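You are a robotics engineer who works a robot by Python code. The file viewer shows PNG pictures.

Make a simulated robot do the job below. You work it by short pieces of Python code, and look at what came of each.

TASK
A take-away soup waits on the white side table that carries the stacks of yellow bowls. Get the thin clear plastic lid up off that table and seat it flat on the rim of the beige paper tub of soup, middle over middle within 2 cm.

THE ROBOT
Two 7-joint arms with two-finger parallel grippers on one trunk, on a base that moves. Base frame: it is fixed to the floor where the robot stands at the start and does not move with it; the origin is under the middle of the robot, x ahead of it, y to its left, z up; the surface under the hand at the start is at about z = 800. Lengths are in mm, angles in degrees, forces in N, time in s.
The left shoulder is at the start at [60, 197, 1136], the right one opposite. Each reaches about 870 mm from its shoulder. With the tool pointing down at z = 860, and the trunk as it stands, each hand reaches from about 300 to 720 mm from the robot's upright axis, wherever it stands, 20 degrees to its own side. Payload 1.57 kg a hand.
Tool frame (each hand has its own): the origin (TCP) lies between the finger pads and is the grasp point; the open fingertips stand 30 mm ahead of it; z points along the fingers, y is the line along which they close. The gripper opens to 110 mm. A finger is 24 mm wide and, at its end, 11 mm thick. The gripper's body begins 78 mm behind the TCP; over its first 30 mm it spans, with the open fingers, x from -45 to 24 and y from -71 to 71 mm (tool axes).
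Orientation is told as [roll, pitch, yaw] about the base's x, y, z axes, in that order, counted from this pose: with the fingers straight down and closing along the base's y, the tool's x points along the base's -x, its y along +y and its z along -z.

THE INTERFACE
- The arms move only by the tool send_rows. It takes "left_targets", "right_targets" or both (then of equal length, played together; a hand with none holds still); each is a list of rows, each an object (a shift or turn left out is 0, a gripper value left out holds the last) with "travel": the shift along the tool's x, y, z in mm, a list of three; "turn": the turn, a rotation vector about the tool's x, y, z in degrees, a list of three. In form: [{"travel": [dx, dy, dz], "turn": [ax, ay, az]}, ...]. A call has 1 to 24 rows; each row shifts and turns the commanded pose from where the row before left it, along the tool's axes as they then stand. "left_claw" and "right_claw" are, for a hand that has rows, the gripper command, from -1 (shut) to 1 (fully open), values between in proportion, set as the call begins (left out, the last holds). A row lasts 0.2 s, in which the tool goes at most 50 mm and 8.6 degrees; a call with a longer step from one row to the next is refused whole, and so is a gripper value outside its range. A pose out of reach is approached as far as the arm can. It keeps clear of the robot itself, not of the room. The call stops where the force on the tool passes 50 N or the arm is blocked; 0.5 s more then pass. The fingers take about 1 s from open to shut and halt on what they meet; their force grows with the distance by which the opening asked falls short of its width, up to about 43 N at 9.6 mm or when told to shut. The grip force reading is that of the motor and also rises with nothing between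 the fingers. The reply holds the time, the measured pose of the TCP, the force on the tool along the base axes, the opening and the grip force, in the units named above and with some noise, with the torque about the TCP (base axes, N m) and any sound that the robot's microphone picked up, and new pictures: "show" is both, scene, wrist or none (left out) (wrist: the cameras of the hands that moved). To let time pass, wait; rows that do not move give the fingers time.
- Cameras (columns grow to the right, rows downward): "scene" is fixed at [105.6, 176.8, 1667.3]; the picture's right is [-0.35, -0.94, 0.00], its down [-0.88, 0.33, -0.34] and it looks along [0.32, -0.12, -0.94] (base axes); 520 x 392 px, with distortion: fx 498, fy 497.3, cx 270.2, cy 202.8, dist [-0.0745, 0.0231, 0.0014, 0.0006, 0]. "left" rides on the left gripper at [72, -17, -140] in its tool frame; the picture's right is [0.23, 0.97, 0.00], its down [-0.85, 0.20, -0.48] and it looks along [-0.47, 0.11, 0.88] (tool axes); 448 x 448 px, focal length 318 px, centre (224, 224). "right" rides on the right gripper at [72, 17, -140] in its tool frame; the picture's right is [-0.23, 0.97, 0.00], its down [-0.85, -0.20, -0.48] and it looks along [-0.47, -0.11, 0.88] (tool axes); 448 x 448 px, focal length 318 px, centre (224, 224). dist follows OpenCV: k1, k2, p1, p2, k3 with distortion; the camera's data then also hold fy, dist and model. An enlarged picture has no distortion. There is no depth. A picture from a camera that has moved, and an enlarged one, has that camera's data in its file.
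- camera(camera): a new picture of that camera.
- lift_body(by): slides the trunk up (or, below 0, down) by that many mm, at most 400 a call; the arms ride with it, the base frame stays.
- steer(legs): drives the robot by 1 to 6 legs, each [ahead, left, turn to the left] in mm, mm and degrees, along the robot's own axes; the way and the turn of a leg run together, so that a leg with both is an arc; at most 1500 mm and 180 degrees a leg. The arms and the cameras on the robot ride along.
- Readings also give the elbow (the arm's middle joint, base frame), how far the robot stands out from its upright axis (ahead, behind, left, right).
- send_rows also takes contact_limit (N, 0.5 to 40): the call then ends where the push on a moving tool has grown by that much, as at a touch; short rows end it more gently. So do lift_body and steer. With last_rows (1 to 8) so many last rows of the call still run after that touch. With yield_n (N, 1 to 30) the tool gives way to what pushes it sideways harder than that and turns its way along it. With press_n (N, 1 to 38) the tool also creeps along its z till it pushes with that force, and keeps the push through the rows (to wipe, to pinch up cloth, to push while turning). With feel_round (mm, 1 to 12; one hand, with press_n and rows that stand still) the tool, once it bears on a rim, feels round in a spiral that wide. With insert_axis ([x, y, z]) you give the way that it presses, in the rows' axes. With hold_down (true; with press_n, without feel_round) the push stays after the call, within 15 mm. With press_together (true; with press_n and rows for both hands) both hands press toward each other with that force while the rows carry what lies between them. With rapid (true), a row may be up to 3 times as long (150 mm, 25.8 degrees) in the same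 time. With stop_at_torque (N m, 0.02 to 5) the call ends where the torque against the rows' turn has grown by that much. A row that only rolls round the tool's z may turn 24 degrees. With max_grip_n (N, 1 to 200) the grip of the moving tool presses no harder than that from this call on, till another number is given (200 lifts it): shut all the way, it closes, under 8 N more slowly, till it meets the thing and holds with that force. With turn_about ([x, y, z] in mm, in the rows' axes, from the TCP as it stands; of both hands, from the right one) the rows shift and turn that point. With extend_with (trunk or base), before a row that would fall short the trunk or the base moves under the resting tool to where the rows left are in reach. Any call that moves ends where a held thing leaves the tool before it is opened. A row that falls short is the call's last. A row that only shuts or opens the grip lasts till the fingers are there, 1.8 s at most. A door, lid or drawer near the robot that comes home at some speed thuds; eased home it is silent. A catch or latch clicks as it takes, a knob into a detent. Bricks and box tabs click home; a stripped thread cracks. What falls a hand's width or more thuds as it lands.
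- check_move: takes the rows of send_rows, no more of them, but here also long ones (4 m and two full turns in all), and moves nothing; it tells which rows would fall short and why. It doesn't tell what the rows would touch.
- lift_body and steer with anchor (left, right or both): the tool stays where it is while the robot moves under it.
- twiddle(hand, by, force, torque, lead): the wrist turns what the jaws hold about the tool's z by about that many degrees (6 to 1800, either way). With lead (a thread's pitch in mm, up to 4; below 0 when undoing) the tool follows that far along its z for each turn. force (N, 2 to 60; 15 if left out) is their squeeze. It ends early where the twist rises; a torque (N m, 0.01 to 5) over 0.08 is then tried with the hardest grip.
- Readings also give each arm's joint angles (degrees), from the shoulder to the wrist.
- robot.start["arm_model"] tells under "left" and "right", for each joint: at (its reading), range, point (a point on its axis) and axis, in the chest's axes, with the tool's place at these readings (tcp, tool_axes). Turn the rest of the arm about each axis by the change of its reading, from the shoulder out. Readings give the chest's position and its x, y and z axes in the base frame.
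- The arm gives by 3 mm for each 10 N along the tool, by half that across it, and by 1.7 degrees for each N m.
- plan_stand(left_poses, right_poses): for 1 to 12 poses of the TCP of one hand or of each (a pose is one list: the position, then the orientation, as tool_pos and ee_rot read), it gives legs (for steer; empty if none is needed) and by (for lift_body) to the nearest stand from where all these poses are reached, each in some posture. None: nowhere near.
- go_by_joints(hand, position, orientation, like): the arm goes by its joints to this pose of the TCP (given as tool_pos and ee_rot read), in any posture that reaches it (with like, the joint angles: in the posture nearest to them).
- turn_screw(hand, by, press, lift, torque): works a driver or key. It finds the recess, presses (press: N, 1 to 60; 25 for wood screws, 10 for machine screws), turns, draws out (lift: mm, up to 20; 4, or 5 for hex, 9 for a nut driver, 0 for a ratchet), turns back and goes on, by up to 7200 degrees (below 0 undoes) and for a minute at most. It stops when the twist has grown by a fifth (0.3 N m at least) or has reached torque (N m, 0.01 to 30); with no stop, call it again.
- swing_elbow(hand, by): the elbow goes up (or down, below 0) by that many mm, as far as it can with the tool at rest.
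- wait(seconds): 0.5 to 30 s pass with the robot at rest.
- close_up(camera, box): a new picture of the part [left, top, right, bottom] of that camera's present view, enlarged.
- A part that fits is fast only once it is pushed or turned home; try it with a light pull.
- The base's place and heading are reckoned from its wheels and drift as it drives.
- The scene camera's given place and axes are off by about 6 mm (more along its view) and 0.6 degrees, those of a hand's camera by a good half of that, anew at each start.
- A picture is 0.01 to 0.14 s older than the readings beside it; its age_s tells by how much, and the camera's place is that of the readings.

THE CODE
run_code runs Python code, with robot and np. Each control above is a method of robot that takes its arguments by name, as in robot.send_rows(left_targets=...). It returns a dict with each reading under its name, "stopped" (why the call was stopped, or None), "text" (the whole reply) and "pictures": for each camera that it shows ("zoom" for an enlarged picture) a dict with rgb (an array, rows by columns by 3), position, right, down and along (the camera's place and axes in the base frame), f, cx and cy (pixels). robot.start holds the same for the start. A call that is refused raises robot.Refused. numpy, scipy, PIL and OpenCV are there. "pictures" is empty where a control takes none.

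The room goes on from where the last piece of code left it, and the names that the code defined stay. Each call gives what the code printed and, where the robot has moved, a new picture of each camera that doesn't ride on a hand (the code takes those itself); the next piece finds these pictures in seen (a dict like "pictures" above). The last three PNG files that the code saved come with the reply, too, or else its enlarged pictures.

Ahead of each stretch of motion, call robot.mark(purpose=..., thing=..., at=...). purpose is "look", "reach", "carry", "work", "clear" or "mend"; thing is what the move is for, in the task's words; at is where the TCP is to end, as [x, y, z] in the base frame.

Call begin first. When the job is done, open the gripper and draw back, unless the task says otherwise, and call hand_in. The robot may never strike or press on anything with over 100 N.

Request:
begin()

```text
The code runs in /workdir/runs/start0.
t: 0.0
left_tool_pos: [340.2, 364.4, 1075.7]
left_ee_rot: [0.0, 0.2, 0.0]
left_force: [0.1, 0.1, -0.8]
left_ft_torque: [0.01, -0.01, 0.0]
left_gripper_width: 109.7
left_grip_force: 0.1
left_joint angles: [28.2, 0.7, -2.6, 119.7, 0.0, 59.6, -30.9]
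left_elbow: [96.4, 218.3, 1445.4]
right_tool_pos: [380.2, -18.5, 1051.5]
right_ee_rot: [-0.1, 0.2, 0.0]
right_force: [0.1, 0.2, 0.1]
right_ft_torque: [0.03, -0.01, -0.03]
right_gripper_width: 109.7
right_grip_force: 0.1
right_joint angles: [-26.3, 9.7, 3.0, 113.7, -0.6, 56.6, 29.6]
right_elbow: [135.6, -155.2, 1436.1]
trunk travel left (down, up): [-631.0, 359.0]
robot x, y, heading: [-1.0, 1.6, 0.1]
stands out: [434.0, 290.0, 436.0, 286.0]
chest position: [1.7, 0.8, 1134.9]
chest axes: [[1.0, 0.0, -0.0014], [0.0, 1.0, -0.001], [0.0014, 0.001, 1.0]]
at 0 s; pictures: scene
```

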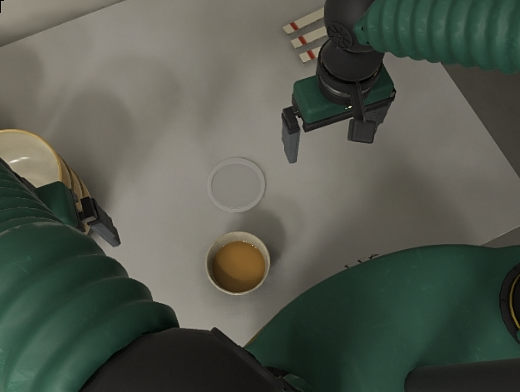

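```python
from PIL import Image
print(robot.start.keys())
print(robot.start['arm_model'])
def save(p,name,scale=1):
    im=Image.fromarray(p['rgb'])
    if scale!=1: im=im.resize((int(im.width*scale),int(im.height*scale)),Image.LANCZOS)
    im.save(name)
def info(p): print({k:(np.round(v,4).tolist() if not isinstance(v,str) else v) for k,v in p.items() if k!='rgb'}, p['rgb'].shape)
S0=robot.start['pictures']['scene']; info(S0)
r=robot.close_up(camera='scene',box=[165,145,315,305]); Z0=r['pictures']['zoom']; info(Z0); save(Z0,'z0.png')
r=robot.camera(camera='left'); L0=r['pictures']['left']; info(L0); save(L0,'l0.png',2)
r=robot.camera(camera='right'); R0=r['pictures']['right']; info(R0); save(R0,'r0.png',2)
```

```text
dict_keys(['stopped', 'text', 't', 'left_tool_pos', 'left_ee_rot', 'left_force', 'left_ft_torque', 'left_gripper_width', 'left_grip_force', 'left_joint angles', 'left_elbow', 'right_tool_pos', 'right_ee_rot', 'right_force', 'right_ft_torque', 'right_gripper_width', 'right_grip_force', 'right_joint angles', 'right_elbow', 'trunk travel left (down, up)', 'robot x, y, heading', 'stands out', 'chest position', 'chest axes', 'pictures', 'arm_model'])
{'left': {'at': [28.21, 0.69, -2.64, 119.69, 0.04, 59.6, -30.88], 'range': [[-129.0, 129.0], [-18.0, 155.0], [-147.0, 147.0], [2.0, 147.0], [-164.0, 164.0], [-115.0, 115.0], [-172.0, 172.0]], 'point': [[58.5, 196.1, -98.7], [58.4, 196.0, 1.3], [59.3, 196.4, 94.4], [91.7, 215.7, 311.5], [180.5, 268.7, 292.2], [336.4, 361.9, 186.1], [336.5, 362.0, 116.1]], 'axis': [[-0.0014, -0.001, 1.0], [-0.4728, 0.8812, 0.0003], [-0.0092, -0.0046, -0.9999], [-0.5129, 0.8585, 0.0007], [-0.7412, -0.4432, 0.5042], [-0.5132, 0.8583, 0.0001], [-0.0018, -0.0012, 1.0]], 'slides': [False, False, False, False, False, False, False], 'tcp':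 [336.8, 362.2, -56.8], 'tool_axes': [[-1.0, 0.0, -0.0018], [0.0, 1.0, 0.0012], [0.0018, 0.0012, -1.0]]}, 'right': {'at': [-26.29, 9.67, 3.02, 113.74, -0.62, 56.59, 29.61], 'range': [[-129.0, 129.0], [-18.0, 155.0], [-147.0, 147.0], [2.0, 147.0], [-164.0, 164.0], [-115.0, 115.0], [-172.0, 172.0]], 'point': [[58.5, -198.3, -99.2], [58.4, -198.4, 0.8], [72.3, -191.5, 92.7], [135.2, -158.4, 301.3], [224.3, -108.2, 276.6], [377.2, -21.3, 161.1], [377.3, -21.3, 91.1]], 'axis': [[0.0014, 0.001, -1.0], [-0.443, 0.8965, 0.0003], [0.1491, 0.0734, 0.9861], [-0.489, 0.8723, 0.0091], [0.7267, 0.4131, -0.5489], [-0.4942, 0.8694, 0.0], [0.0018, 0.001, -1.0]], 'slides': [False, False, False, False, False, False, False], 'tcp': [377.6, -21.1, -81.9], 'tool_axes': [[-1.0, 0.0, -0.0018], [-0.0001, 1.0, 0.001], [0.0018, 0.001, -1.0]]}}
{'position': [105.6, 176.8, 1667.3], 'right': [-0.3529, -0.9357, 0.0], 'down': [-0.8789, 0.3315, -0.3431], 'along': [0.321, -0.1211, -0.9393], 'f': 498.0, 'cx': 270.2, 'cy': 202.8, 'fy': 497.3, 'dist': [-0.0745, 0.0231, 0.0014, 0.0006, 0.0], 'model': 'radial', 'age_s': 0.107} (392, 520, 3)
{'position': [105.6, 176.8, 1667.3], 'right': [-0.3529, -0.9357, 0.0], 'down': [-0.8789, 0.3315, -0.3431], 'along': [0.321, -0.1211, -0.9393], 'f': 1210.9, 'cx': 334.0, 'cy': 141.3, 'age_s': 0.107} (392, 520, 3)
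{'position': [270.3, 347.4, 1215.9], 'right': [-0.228, 0.9737, -0.0001], 'down': [0.8548, 0.2002, 0.4789], 'along': [0.4662, 0.1091, -0.8779], 'f': 318.5, 'cx': 224.0, 'cy': 224.0, 'age_s': 0.021} (448, 448, 3)
{'position': [308.7, -1.8, 1189.4], 'right': [0.2266, 0.974, 0.0001], 'down': [0.8563, -0.1992, 0.4766], 'along': [0.4643, -0.1079, -0.8791], 'f': 318.5, 'cx': 224.0, 'cy': 224.0, 'age_s': 0.035} (448, 448, 3)
at 0 s; pictures: z0.png, l0.png, r0.png
```

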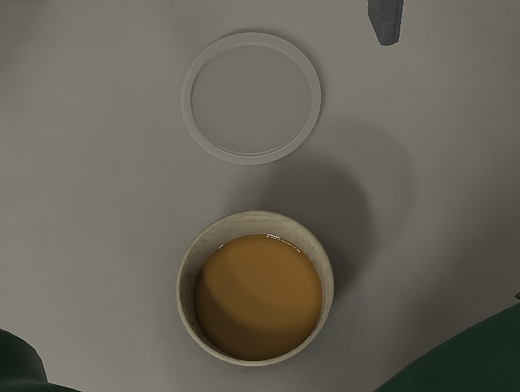

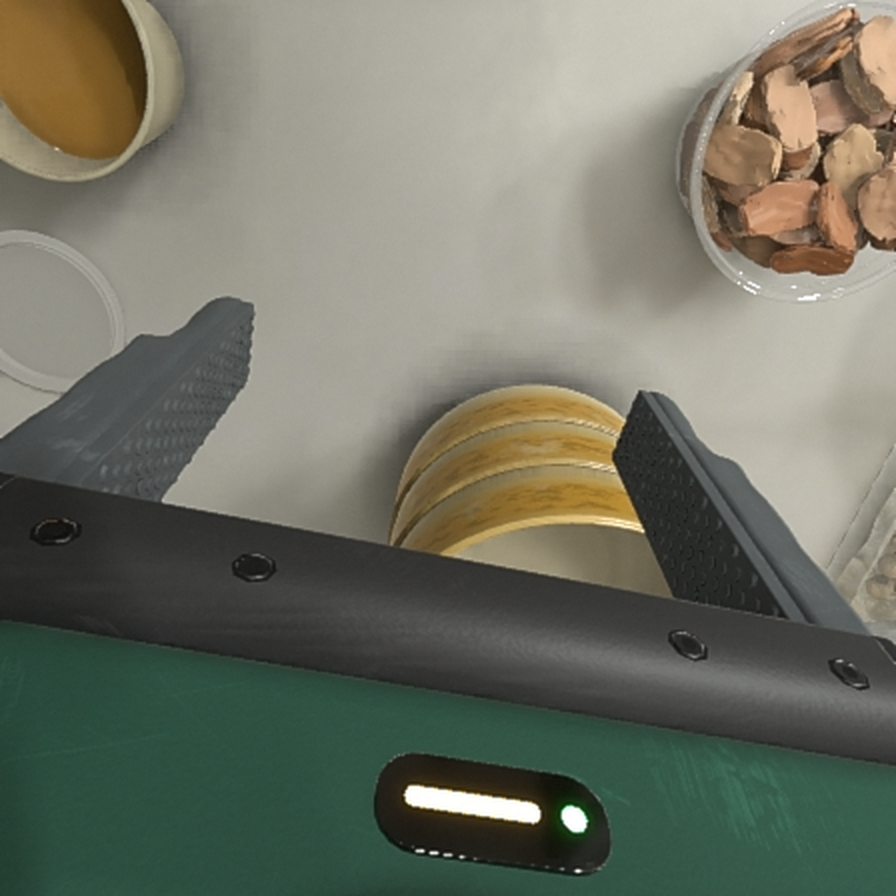

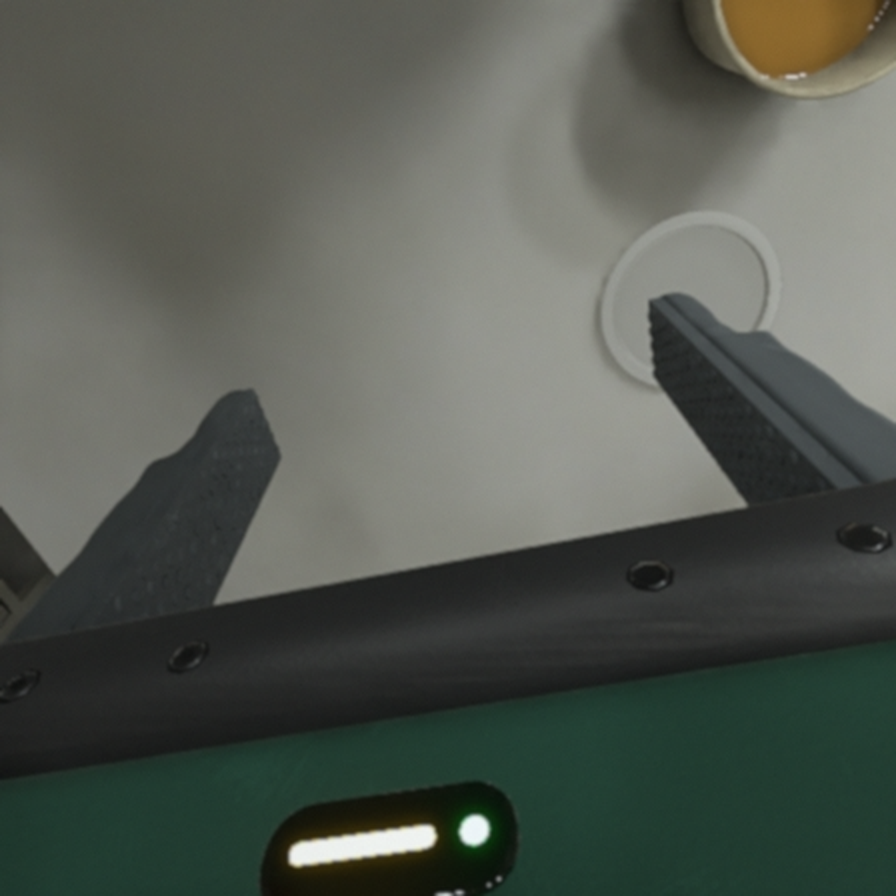

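```python
r=robot.close_up(camera='scene',box=[194,152,280,217]); Z1=r['pictures']['zoom']; info(Z1); save(Z1,'z1.png',2)
r=robot.close_up(camera='left',box=[0,105,100,205]); Z2=r['pictures']['zoom']; info(Z2); save(Z2,'z2.png',2)
r=robot.close_up(camera='right',box=[290,95,400,205]); Z3=r['pictures']['zoom']; info(Z3); save(Z3,'z3.png',2)
```

```text
{'position': [105.6, 176.8, 1667.3], 'right': [-0.3529, -0.9357, 0.0], 'down': [-0.8789, 0.3315, -0.3431], 'along': [0.321, -0.1211, -0.9393], 'f': 2989.6, 'cx': 459.9, 'cy': 306.1, 'age_s': 0.107} (392, 520, 3)
{'position': [270.3, 347.4, 1215.9], 'right': [-0.228, 0.9737, -0.0001], 'down': [0.8548, 0.2002, 0.4789], 'along': [0.4662, 0.1091, -0.8779], 'f': 1427.0, 'cx': 1003.5, 'cy': 533.1, 'age_s': 0.021} (448, 448, 3)
{'position': [308.7, -1.8, 1189.4], 'right': [0.2266, 0.974, 0.0001], 'down': [0.8563, -0.1992, 0.4766], 'along': [0.4643, -0.1079, -0.8791], 'f': 1297.3, 'cx': -268.8, 'cy': 525.4, 'age_s': 0.035} (448, 448, 3)
at 0 s; pictures: z1.png, z2.png, z3.png
```

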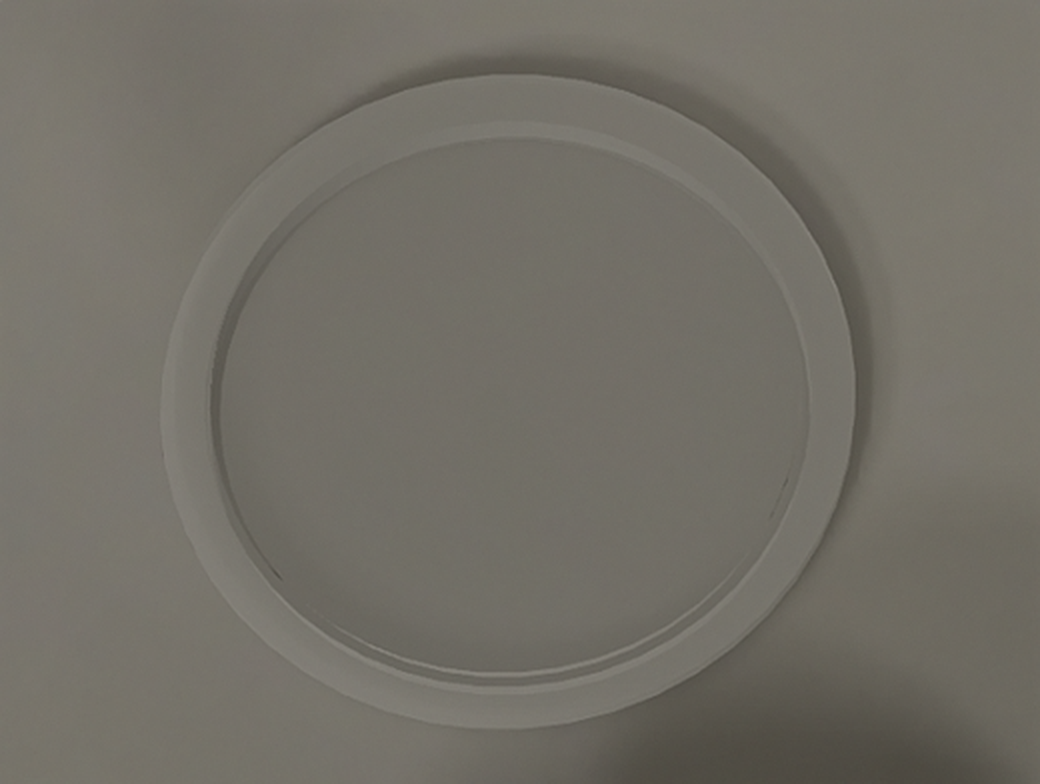

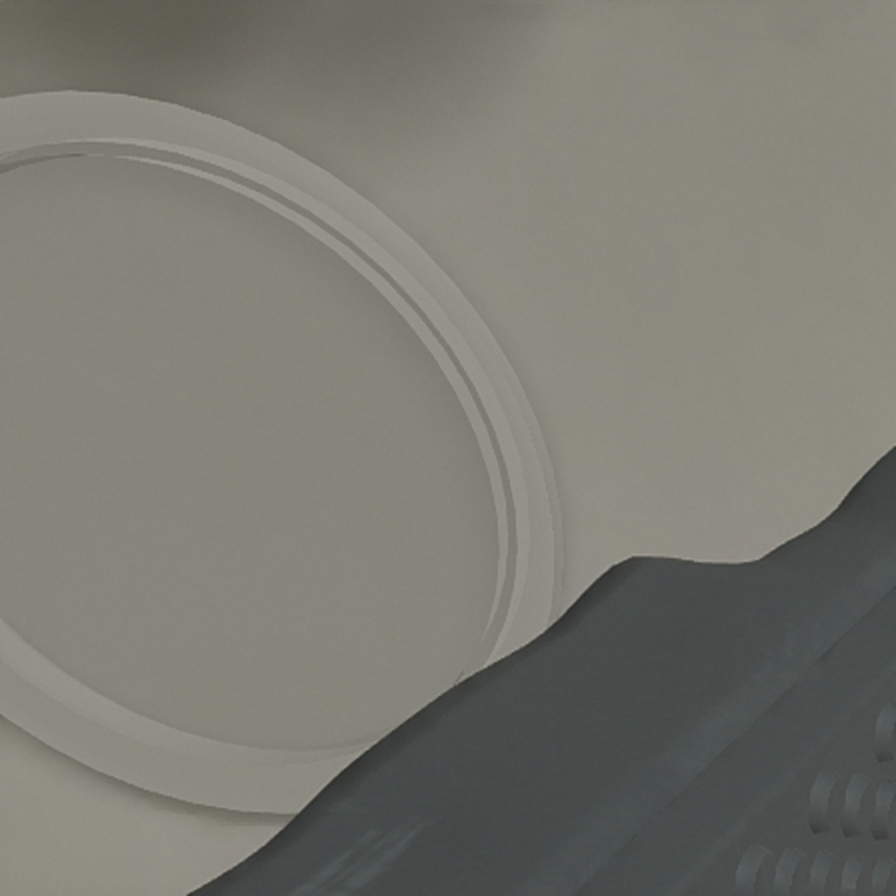

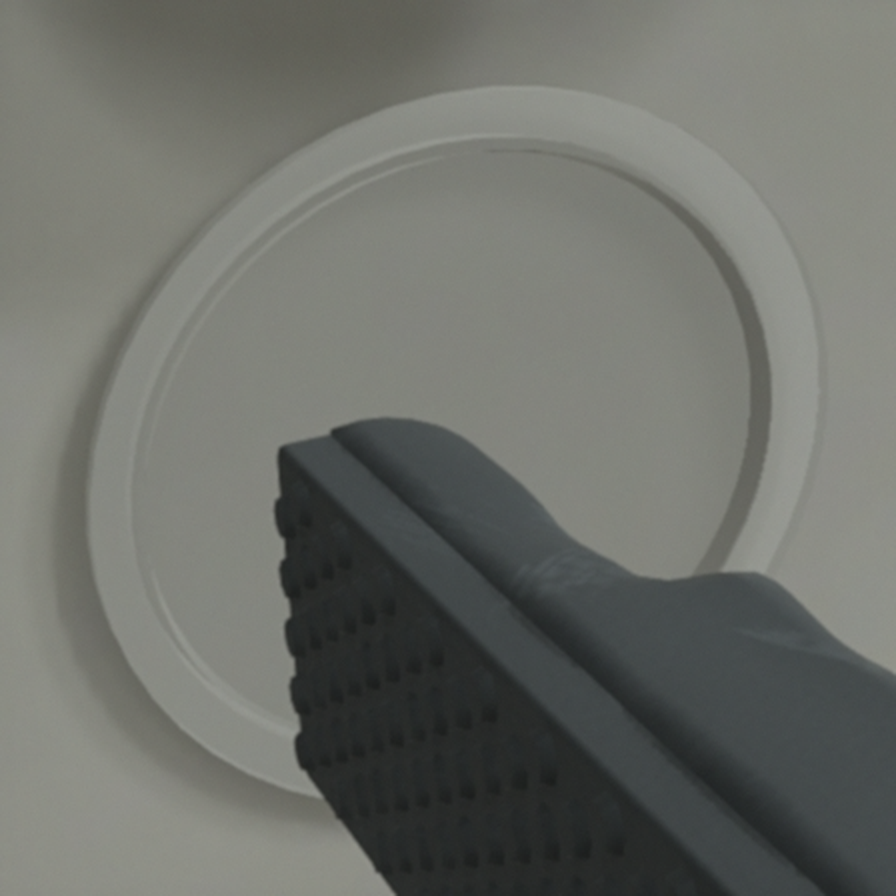

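```python
r=robot.close_up(camera='scene',box=[188,225,288,300]); T1=r['pictures']['zoom']; info(T1); save(T1,'t1.png',2)
r=robot.close_up(camera='left',box=[0,0,100,100]); T2=r['pictures']['zoom']; info(T2); save(T2,'t2.png',2)
r=robot.close_up(camera='right',box=[338,0,448,110]); T3=r['pictures']['zoom']; info(T3); save(T3,'t3.png',2)
```

```text
{'position': [105.6, 176.8, 1667.3], 'right': [-0.3529, -0.9357, 0.0], 'down': [-0.8789, 0.3315, -0.3431], 'along': [0.321, -0.1211, -0.9393], 'f': 2579.5, 'cx': 427.5, 'cy': -114.9, 'age_s': 0.107} (392, 520, 3)
{'position': [270.3, 347.4, 1215.9], 'right': [-0.228, 0.9737, -0.0001], 'down': [0.8548, 0.2002, 0.4789], 'along': [0.4662, 0.1091, -0.8779], 'f': 1427.0, 'cx': 1003.5, 'cy': 1003.5, 'age_s': 0.021} (448, 448, 3)
{'position': [308.7, -1.8, 1189.4], 'right': [0.2266, 0.974, 0.0001], 'down': [0.8563, -0.1992, 0.4766], 'along': [0.4643, -0.1079, -0.8791], 'f': 1297.3, 'cx': -464.3, 'cy': 912.3, 'age_s': 0.035} (448, 448, 3)
at 0 s; pictures: t1.png, t2.png, t3.png
```

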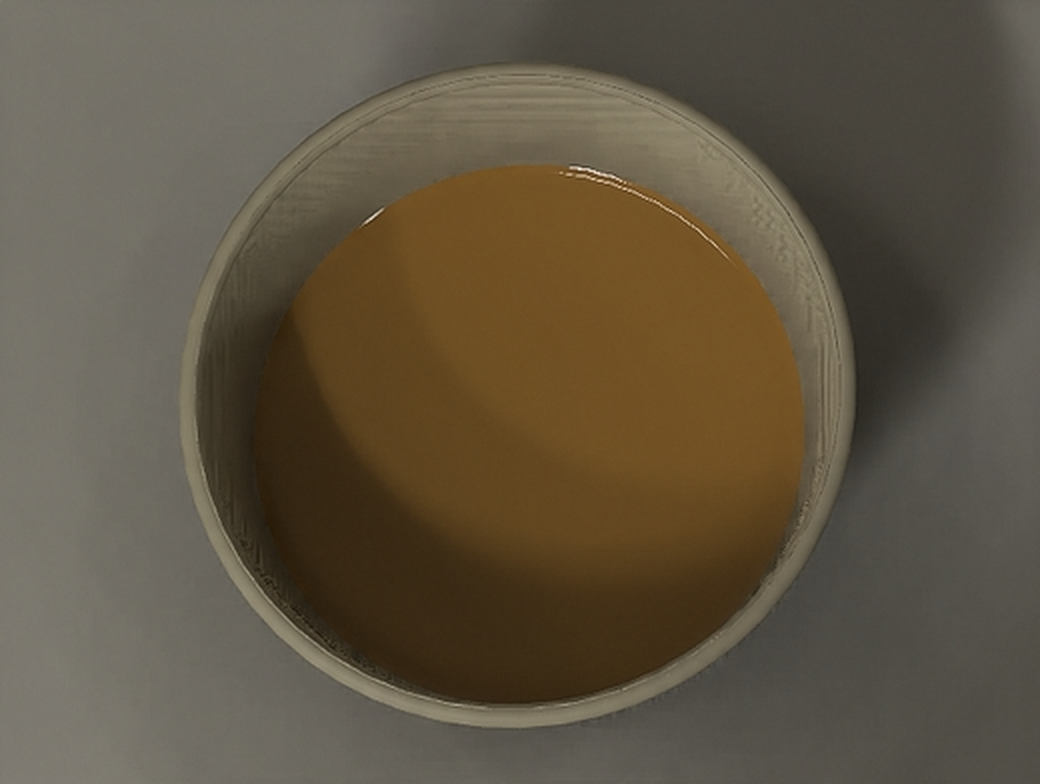

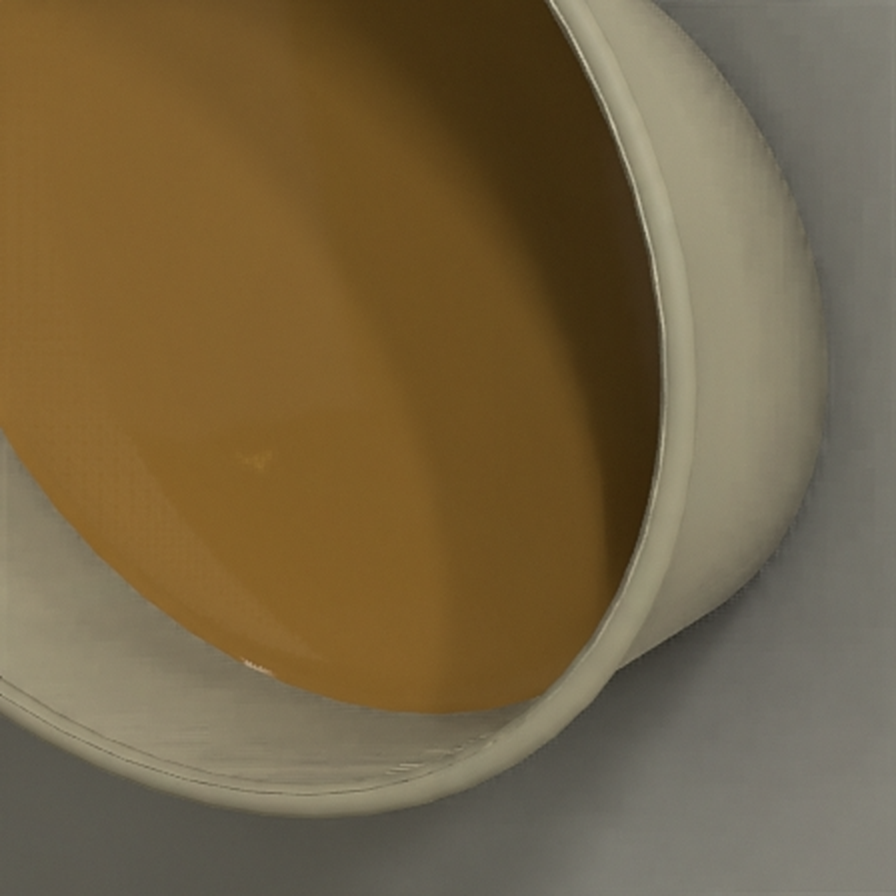

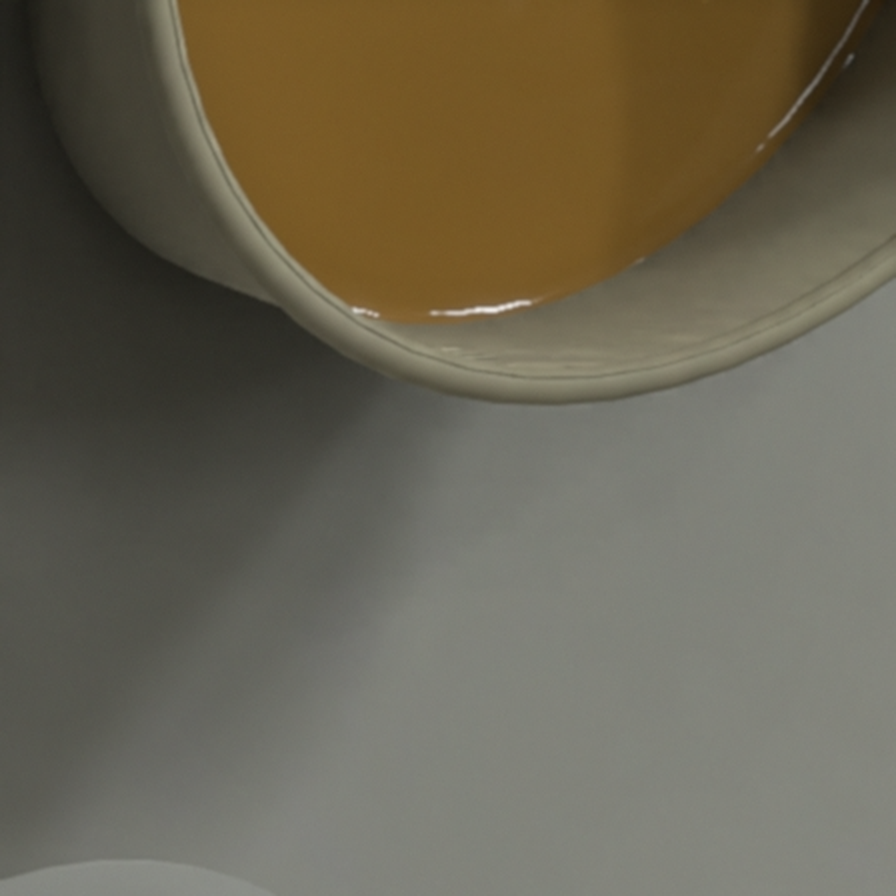

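```python
from scipy.optimize import least_squares
def ray(p,u,v):
    d=np.array(p['along'])+np.array(p['right'])*(u-p['cx'])/p['f']+np.array(p['down'])*(v-p['cy'])/p['f']
    return np.array(p['position'],float),d
def onz(p,u,v,z):
    o,d=ray(p,u,v); return o+d*(z-o[2])/d[2]
def proj(p,X):
    d=np.asarray(X,float)-np.array(p['position']); z=d@np.array(p['along'])
    return np.stack([p['cx']+p['f']*(d@np.array(p['right']))/z,p['cy']+p['f']*(d@np.array(p['down']))/z],-1)
def fitc(P):
    A=np.c_[2*P[:,:2],np.ones(len(P))]; s=np.linalg.lstsq(A,(P[:,:2]**2).sum(1),rcond=None)[0]
    r=np.sqrt(s[2]+s[0]**2+s[1]**2); return s[0],s[1],r,np.std(np.hypot(P[:,0]-s[0],P[:,1]-s[1]))
lidp=[(Z1,[(515,73),(856,390),(510,729),(162,410),(300,143),(740,160),(760,618),(260,635)]),
(Z2,[(70,91),(250,137),(400,253),(500,395),(556,560),(290,814),(130,783),(0,715)]),
(Z3,[(520,86),(700,140),(820,380),(785,540),(300,150),(150,305),(87,500),(150,692),(300,795)])]
tubp=[(T1,[(520,62),(856,395),(520,728),(180,410),(290,152),(750,153),(760,627),(280,635)]),
(T2,[(586,0),(660,170),(696,400),(670,570),(615,672),(480,785),(320,817),(150,789),(0,713)]),
(T3,[(146,0),(175,130),(235,250),(290,315),(400,377),(550,404),(720,373),(896,275)])]
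for nm,pp,zs in (('lid',lidp,[795,800,805,810,815]),('tub',tubp,[850,860,870,880,890])):
    for z in zs:
        print(nm,z,[np.round(fitc(np.array([onz(p,u/2,v/2,z) for u,v in pts])),1).tolist() for p,pts in pp])
```

```text
lid 795 [[460.7, 112.3, 55.0, 0.5], [457.9, 106.8, 55.3, 0.7], [452.1, 121.2, 55.7, 0.3]]
lid 800 [[458.7, 112.6, 54.7, 0.5], [455.7, 109.7, 54.6, 0.7], [450.3, 119.6, 55.0, 0.3]]
lid 805 [[456.7, 113.0, 54.4, 0.5], [453.5, 112.5, 53.9, 0.7], [448.5, 118.1, 54.3, 0.3]]
lid 810 [[454.6, 113.4, 54.0, 0.5], [451.3, 115.4, 53.3, 0.7], [446.6, 116.5, 53.6, 0.3]]
lid 815 [[452.6, 113.7, 53.7, 0.5], [449.0, 118.2, 52.6, 0.7], [444.8, 115.0, 52.8, 0.3]]
tub 850 [[304.6, 159.9, 54.7, 0.3], [298.8, 147.6, 56.2, 0.1], [291.0, 175.9, 56.3, 0.2]]
tub 860 [[302.2, 160.1, 54.1, 0.3], [298.0, 153.0, 54.7, 0.1], [291.5, 170.7, 54.7, 0.2]]
tub 870 [[299.8, 160.3, 53.4, 0.3], [297.2, 158.5, 53.2, 0.1], [292.0, 165.5, 53.0, 0.2]]
tub 880 [[297.3, 160.5, 52.7, 0.3], [296.5, 163.9, 51.6, 0.1], [292.6, 160.2, 51.4, 0.2]]
tub 890 [[294.9, 160.7, 52.1, 0.3], [295.7, 169.4, 50.1, 0.1], [293.1, 155.0, 49.7, 0.1]]
at 0 s; pictures: none, as the robot has not moved
```

```python
def enh(p,name,scale=2,lo=None,hi=None,crop=None):
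    a=p['rgb'].astype(float).mean(2) if isinstance(p,dict) else p
    if crop: a=a[crop[1]:crop[3],crop[0]:crop[2]]
    lo=np.percentile(a,2) if lo is None else lo; hi=np.percentile(a,99.8) if hi is None else hi
    im=Image.fromarray(np.clip((a-lo)/(hi-lo)*255,0,255).astype(np.uint8))
    im.resize((int(im.width*scale),int(im.height*scale)),Image.BICUBIC).save(name)
def avg(cam,box,n=4):
    ps=[robot.close_up(camera=cam,box=box)['pictures']['zoom'] for _ in range(n)]
    p=dict(ps[0]); p['rgb']=np.mean([q['rgb'].astype(float) for q in ps],0)
    for k in ('position','right','down','along'): p[k]=np.mean([q[k] for q in ps],0)
    return p
enh(Z1,'z1.png',2,80,140); enh(Z2,'z2.png',2,105,165); enh(Z3,'z3.png',2,100,170)
```

```text
at 0 s; pictures: z1.png, z2.png, z3.png
```

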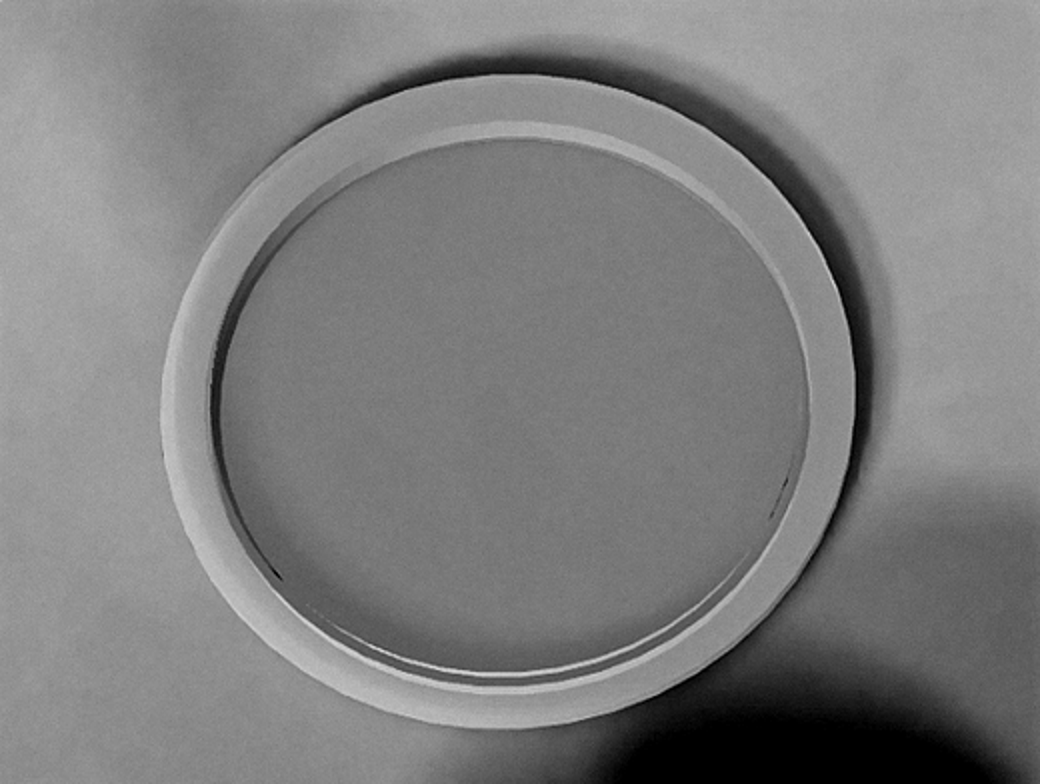

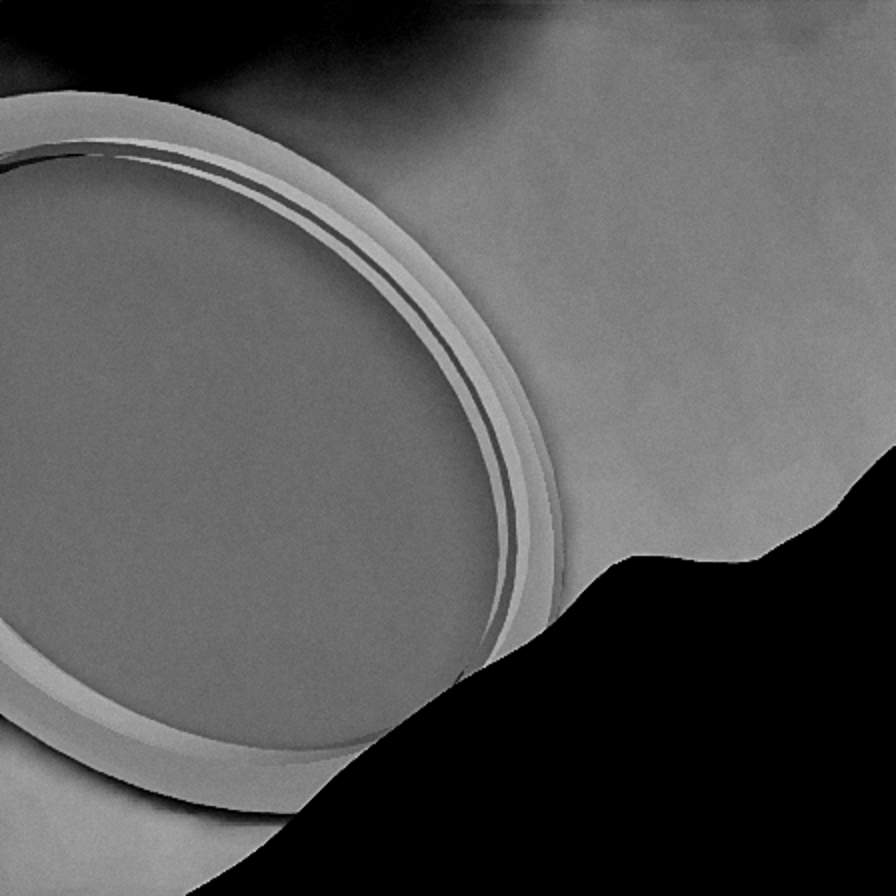

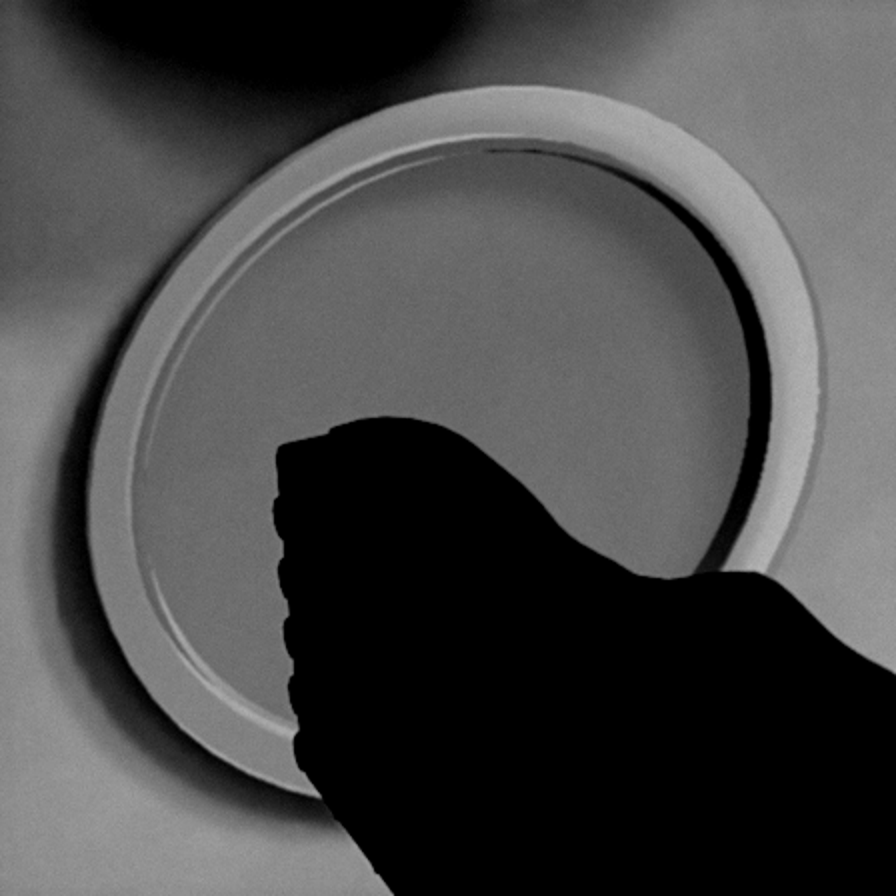

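```python
from scipy.spatial.transform import Rotation as Rot
R00=np.diag([-1.,1,-1])
def Rtool(rpy): return Rot.from_euler('xyz',rpy,degrees=True).as_matrix()@R00
r=robot.camera(camera='right'); print(r['text']); print(r.keys())
def rows_for(d,n,R=R00,ease=True):
    t=np.linspace(0,1,n+1); s=(1-np.cos(np.pi*t))/2 if ease else t
    return [{'travel':(R.T@(np.array(d,float)*k)).tolist()} for k in np.diff(s)]
way=[[69,134.5,-176],[0,0,-40],[0,0,110],[-153,46,0],[0,0,-38]]
print(robot.check_move(right_targets=[{'travel':(R00.T@np.array(d,float)).tolist()} for d in way])['text'])
```

```text
taken
dict_keys(['stopped', 'text', 'taken', 'pictures'])
every row is in reach
at 0 s; pictures: scene
```

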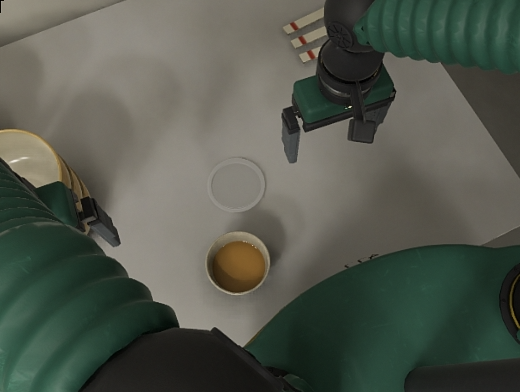

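```python
robot.mark(purpose='reach',thing='thin clear plastic lid',at=[448,116,833])
r=robot.send_rows(right_targets=rows_for([448-380.2,116+18.5,868-1051.5],9),right_claw=1,show='wrist')
print(r['text']); R1=r['pictures']['right']; info(R1); save(R1,'r1.png',2)
last=r
```

```text
t: 2.8
left_tool_pos: [340.2, 364.1, 1075.6]
left_ee_rot: [0.0, 0.2, 0.0]
left_force: [-0.1, -0.2, -0.8]
left_ft_torque: [-0.02, 0.0, -0.01]
left_gripper_width: 109.7
left_grip_force: 0.3
left_joint angles: [28.2, 0.5, -2.6, 119.7, 0.0, 59.8, -30.8]
left_elbow: [90.9, 218.9, 1449.0]
right_tool_pos: [448.3, 115.5, 869.4]
right_ee_rot: [-0.1, 0.2, 0.0]
right_force: [-0.3, 0.2, 0.1]
right_ft_torque: [-0.02, -0.01, 0.03]
right_gripper_width: 109.7
right_grip_force: 0.0
right_joint angles: [-27.1, 50.0, 17.1, 87.7, -18.6, 45.1, 51.7]
right_elbow: [287.9, -69.6, 1308.7]
right joints allow a turn about the tool's z of: [0.0, -250.0]
trunk travel left (down, up): [-631.0, 359.0]
robot x, y, heading: [-1.0, 1.6, 0.1]
stands out: [503.0, 290.0, 435.0, 286.0]
chest position: [1.5, 1.9, 1134.2]
chest axes: [[1.0, 0.0, -0.0019], [0.0, 1.0, -0.0016], [0.0019, 0.0016, 1.0]]
{'position': [376.9, 133.3, 1007.4], 'right': [0.2267, 0.974, -0.0015], 'down': [0.8563, -0.1986, 0.4769], 'along': [0.4641, -0.1094, -0.8789], 'f': 318.5, 'cx': 224.0, 'cy': 224.0, 'age_s': 0.046} (448, 448, 3)
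at 3 s; pictures: scene, r1.png
```

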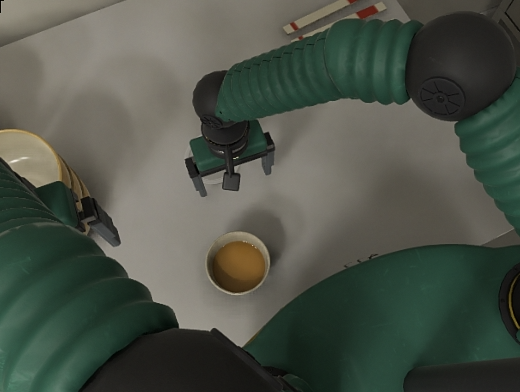

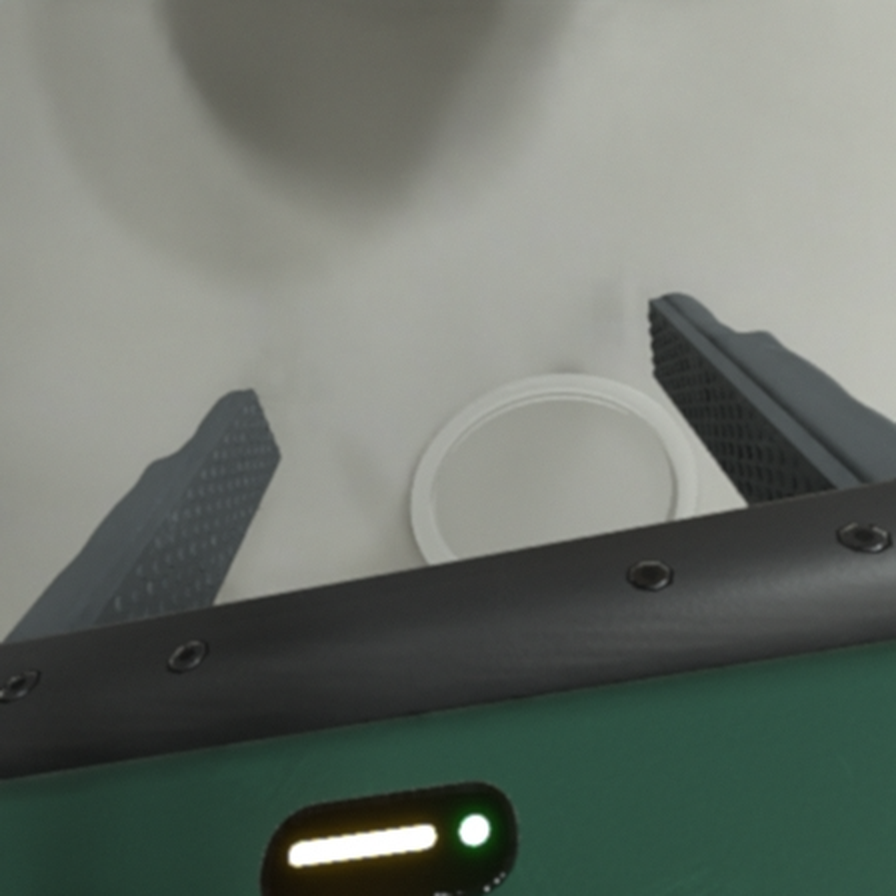

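```python
r=robot.close_up(camera='scene',box=[160,110,300,215]); A1=r['pictures']['zoom']; info(A1); save(A1,'a1.png',2)
r=robot.camera(camera='left'); A2=r['pictures']['left']; info(A2); save(A2,'a2.png',2)
r=robot.close_up(camera='right',box=[195,160,360,325]); A3=r['pictures']['zoom']; info(A3); save(A3,'a3.png',2)
```

```text
{'position': [105.6, 176.8, 1667.3], 'right': [-0.3529, -0.9357, 0.0], 'down': [-0.8789, 0.3315, -0.3431], 'along': [0.321, -0.1211, -0.9393], 'f': 1838.1, 'cx': 409.6, 'cy': 346.0, 'age_s': 0.119} (392, 520, 3)
{'position': [270.4, 347.3, 1215.9], 'right': [-0.228, 0.9737, -0.0008], 'down': [0.8553, 0.2007, 0.4778], 'along': [0.4653, 0.1082, -0.8785], 'f': 318.5, 'cx': 224.0, 'cy': 224.0, 'age_s': 0.033} (448, 448, 3)
{'position': [376.9, 133.3, 1007.4], 'right': [0.2267, 0.974, -0.0015], 'down': [0.8563, -0.1986, 0.4769], 'along': [0.4641, -0.1094, -0.8789], 'f': 864.8, 'cx': 78.7, 'cy': 173.8, 'age_s': 0.046} (448, 448, 3)
at 3 s; pictures: a1.png, a2.png, a3.png
```

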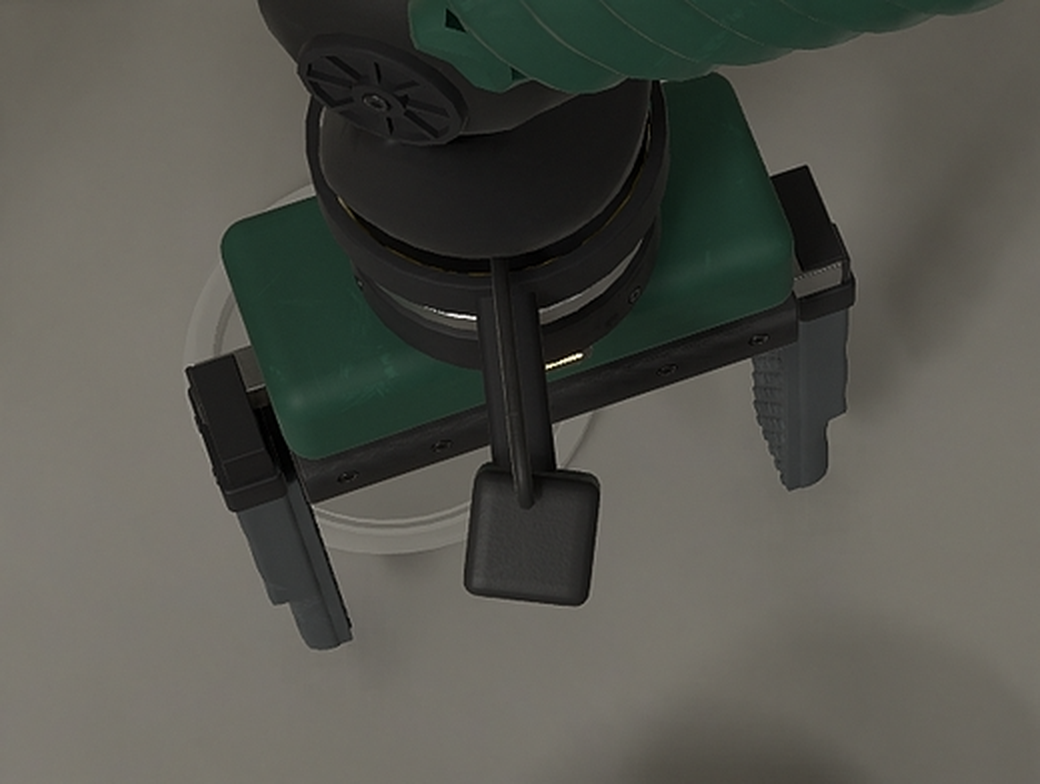

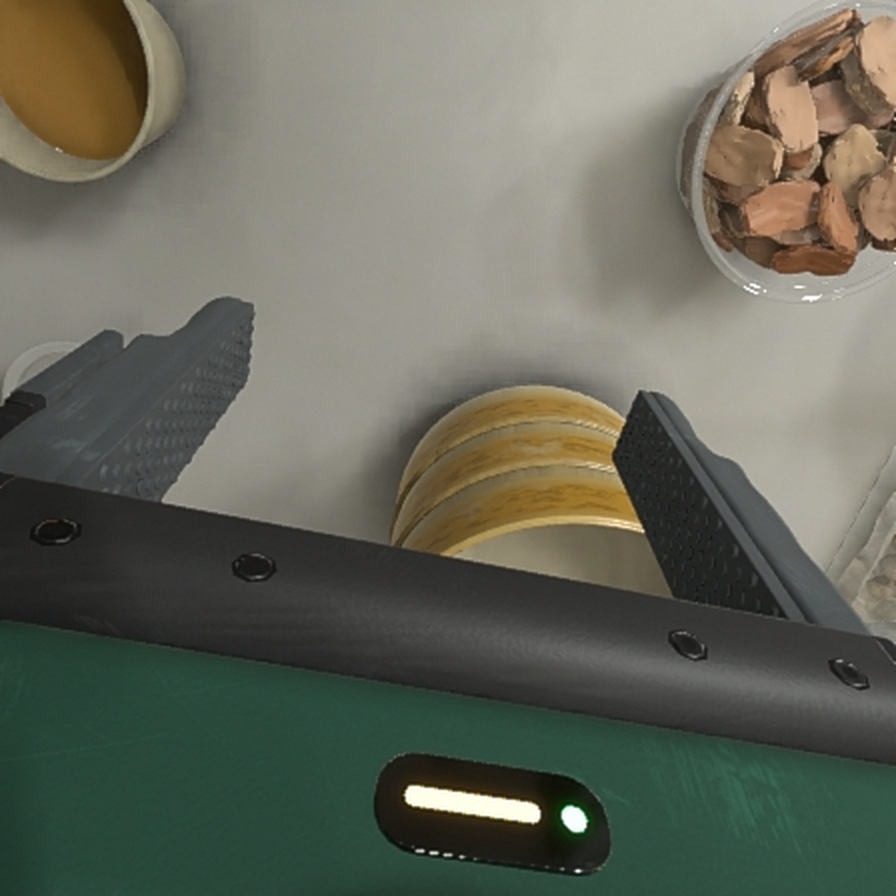

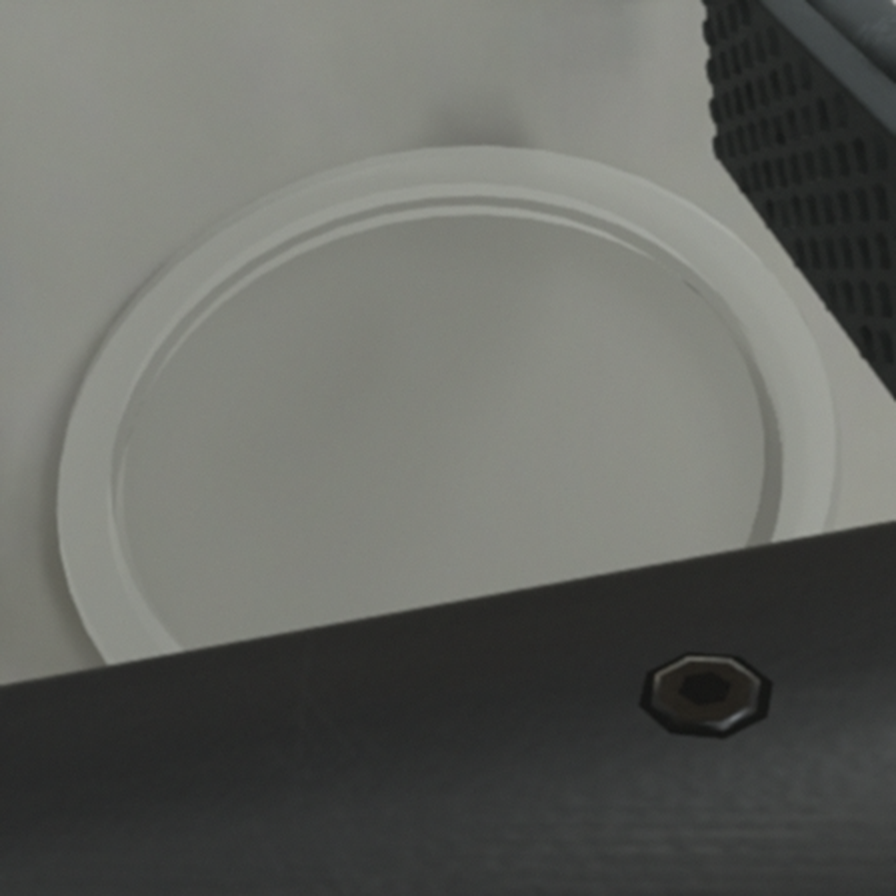

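```python
pp=[(A1,[(310,183),(218,260),(186,350),(330,548),(380,553),(460,543),(575,455),(595,412)]),
(A3,[(107,663),(70,590),(57,505),(85,375),(160,275),(300,182),(470,145),(620,169),(740,240),(812,340),(836,450),(828,530)])]
for z in (800,805,810,815,820):
    print(z,[np.round(fitc(np.array([onz(p,u/2,v/2,z) for u,v in pts])),1).tolist() for p,pts in pp])
F1=robot.close_up(camera='right',box=[90,180,165,255])['pictures']['zoom']; save(F1,'f1.png',2); info(F1)
F2=robot.close_up(camera='right',box=[300,135,375,210])['pictures']['zoom']; save(F2,'f2.png',2); info(F2)
A4=robot.close_up(camera='right',box=[195,160,360,325])['pictures']['zoom']; enh(A4,'a4.png',2,110,170)
```

```text
800 [[527.8, 135.4, 55.2, 0.5], [521.6, 141.5, 55.8, 0.3]]
805 [[525.4, 135.6, 54.9, 0.5], [518.1, 141.3, 54.4, 0.3]]
810 [[523.0, 135.8, 54.6, 0.5], [514.6, 141.1, 53.1, 0.2]]
815 [[520.5, 136.1, 54.3, 0.5], [511.1, 140.9, 51.7, 0.2]]
820 [[518.1, 136.3, 54.0, 0.5], [507.6, 140.7, 50.4, 0.2]]
{'position': [376.9, 133.3, 1007.4], 'right': [0.2267, 0.974, -0.0015], 'down': [0.8563, -0.1986, 0.4769], 'along': [0.4641, -0.1094, -0.8789], 'f': 1902.6, 'cx': 800.4, 'cy': 262.8, 'age_s': 0.046} (448, 448, 3)
{'position': [376.9, 133.3, 1007.4], 'right': [0.2267, 0.974, -0.0015], 'down': [0.8563, -0.1986, 0.4769], 'along': [0.4641, -0.1094, -0.8789], 'f': 1902.6, 'cx': -454.0, 'cy': 531.6, 'age_s': 0.046} (448, 448, 3)
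at 3 s; pictures: f1.png, f2.png, a4.png
```

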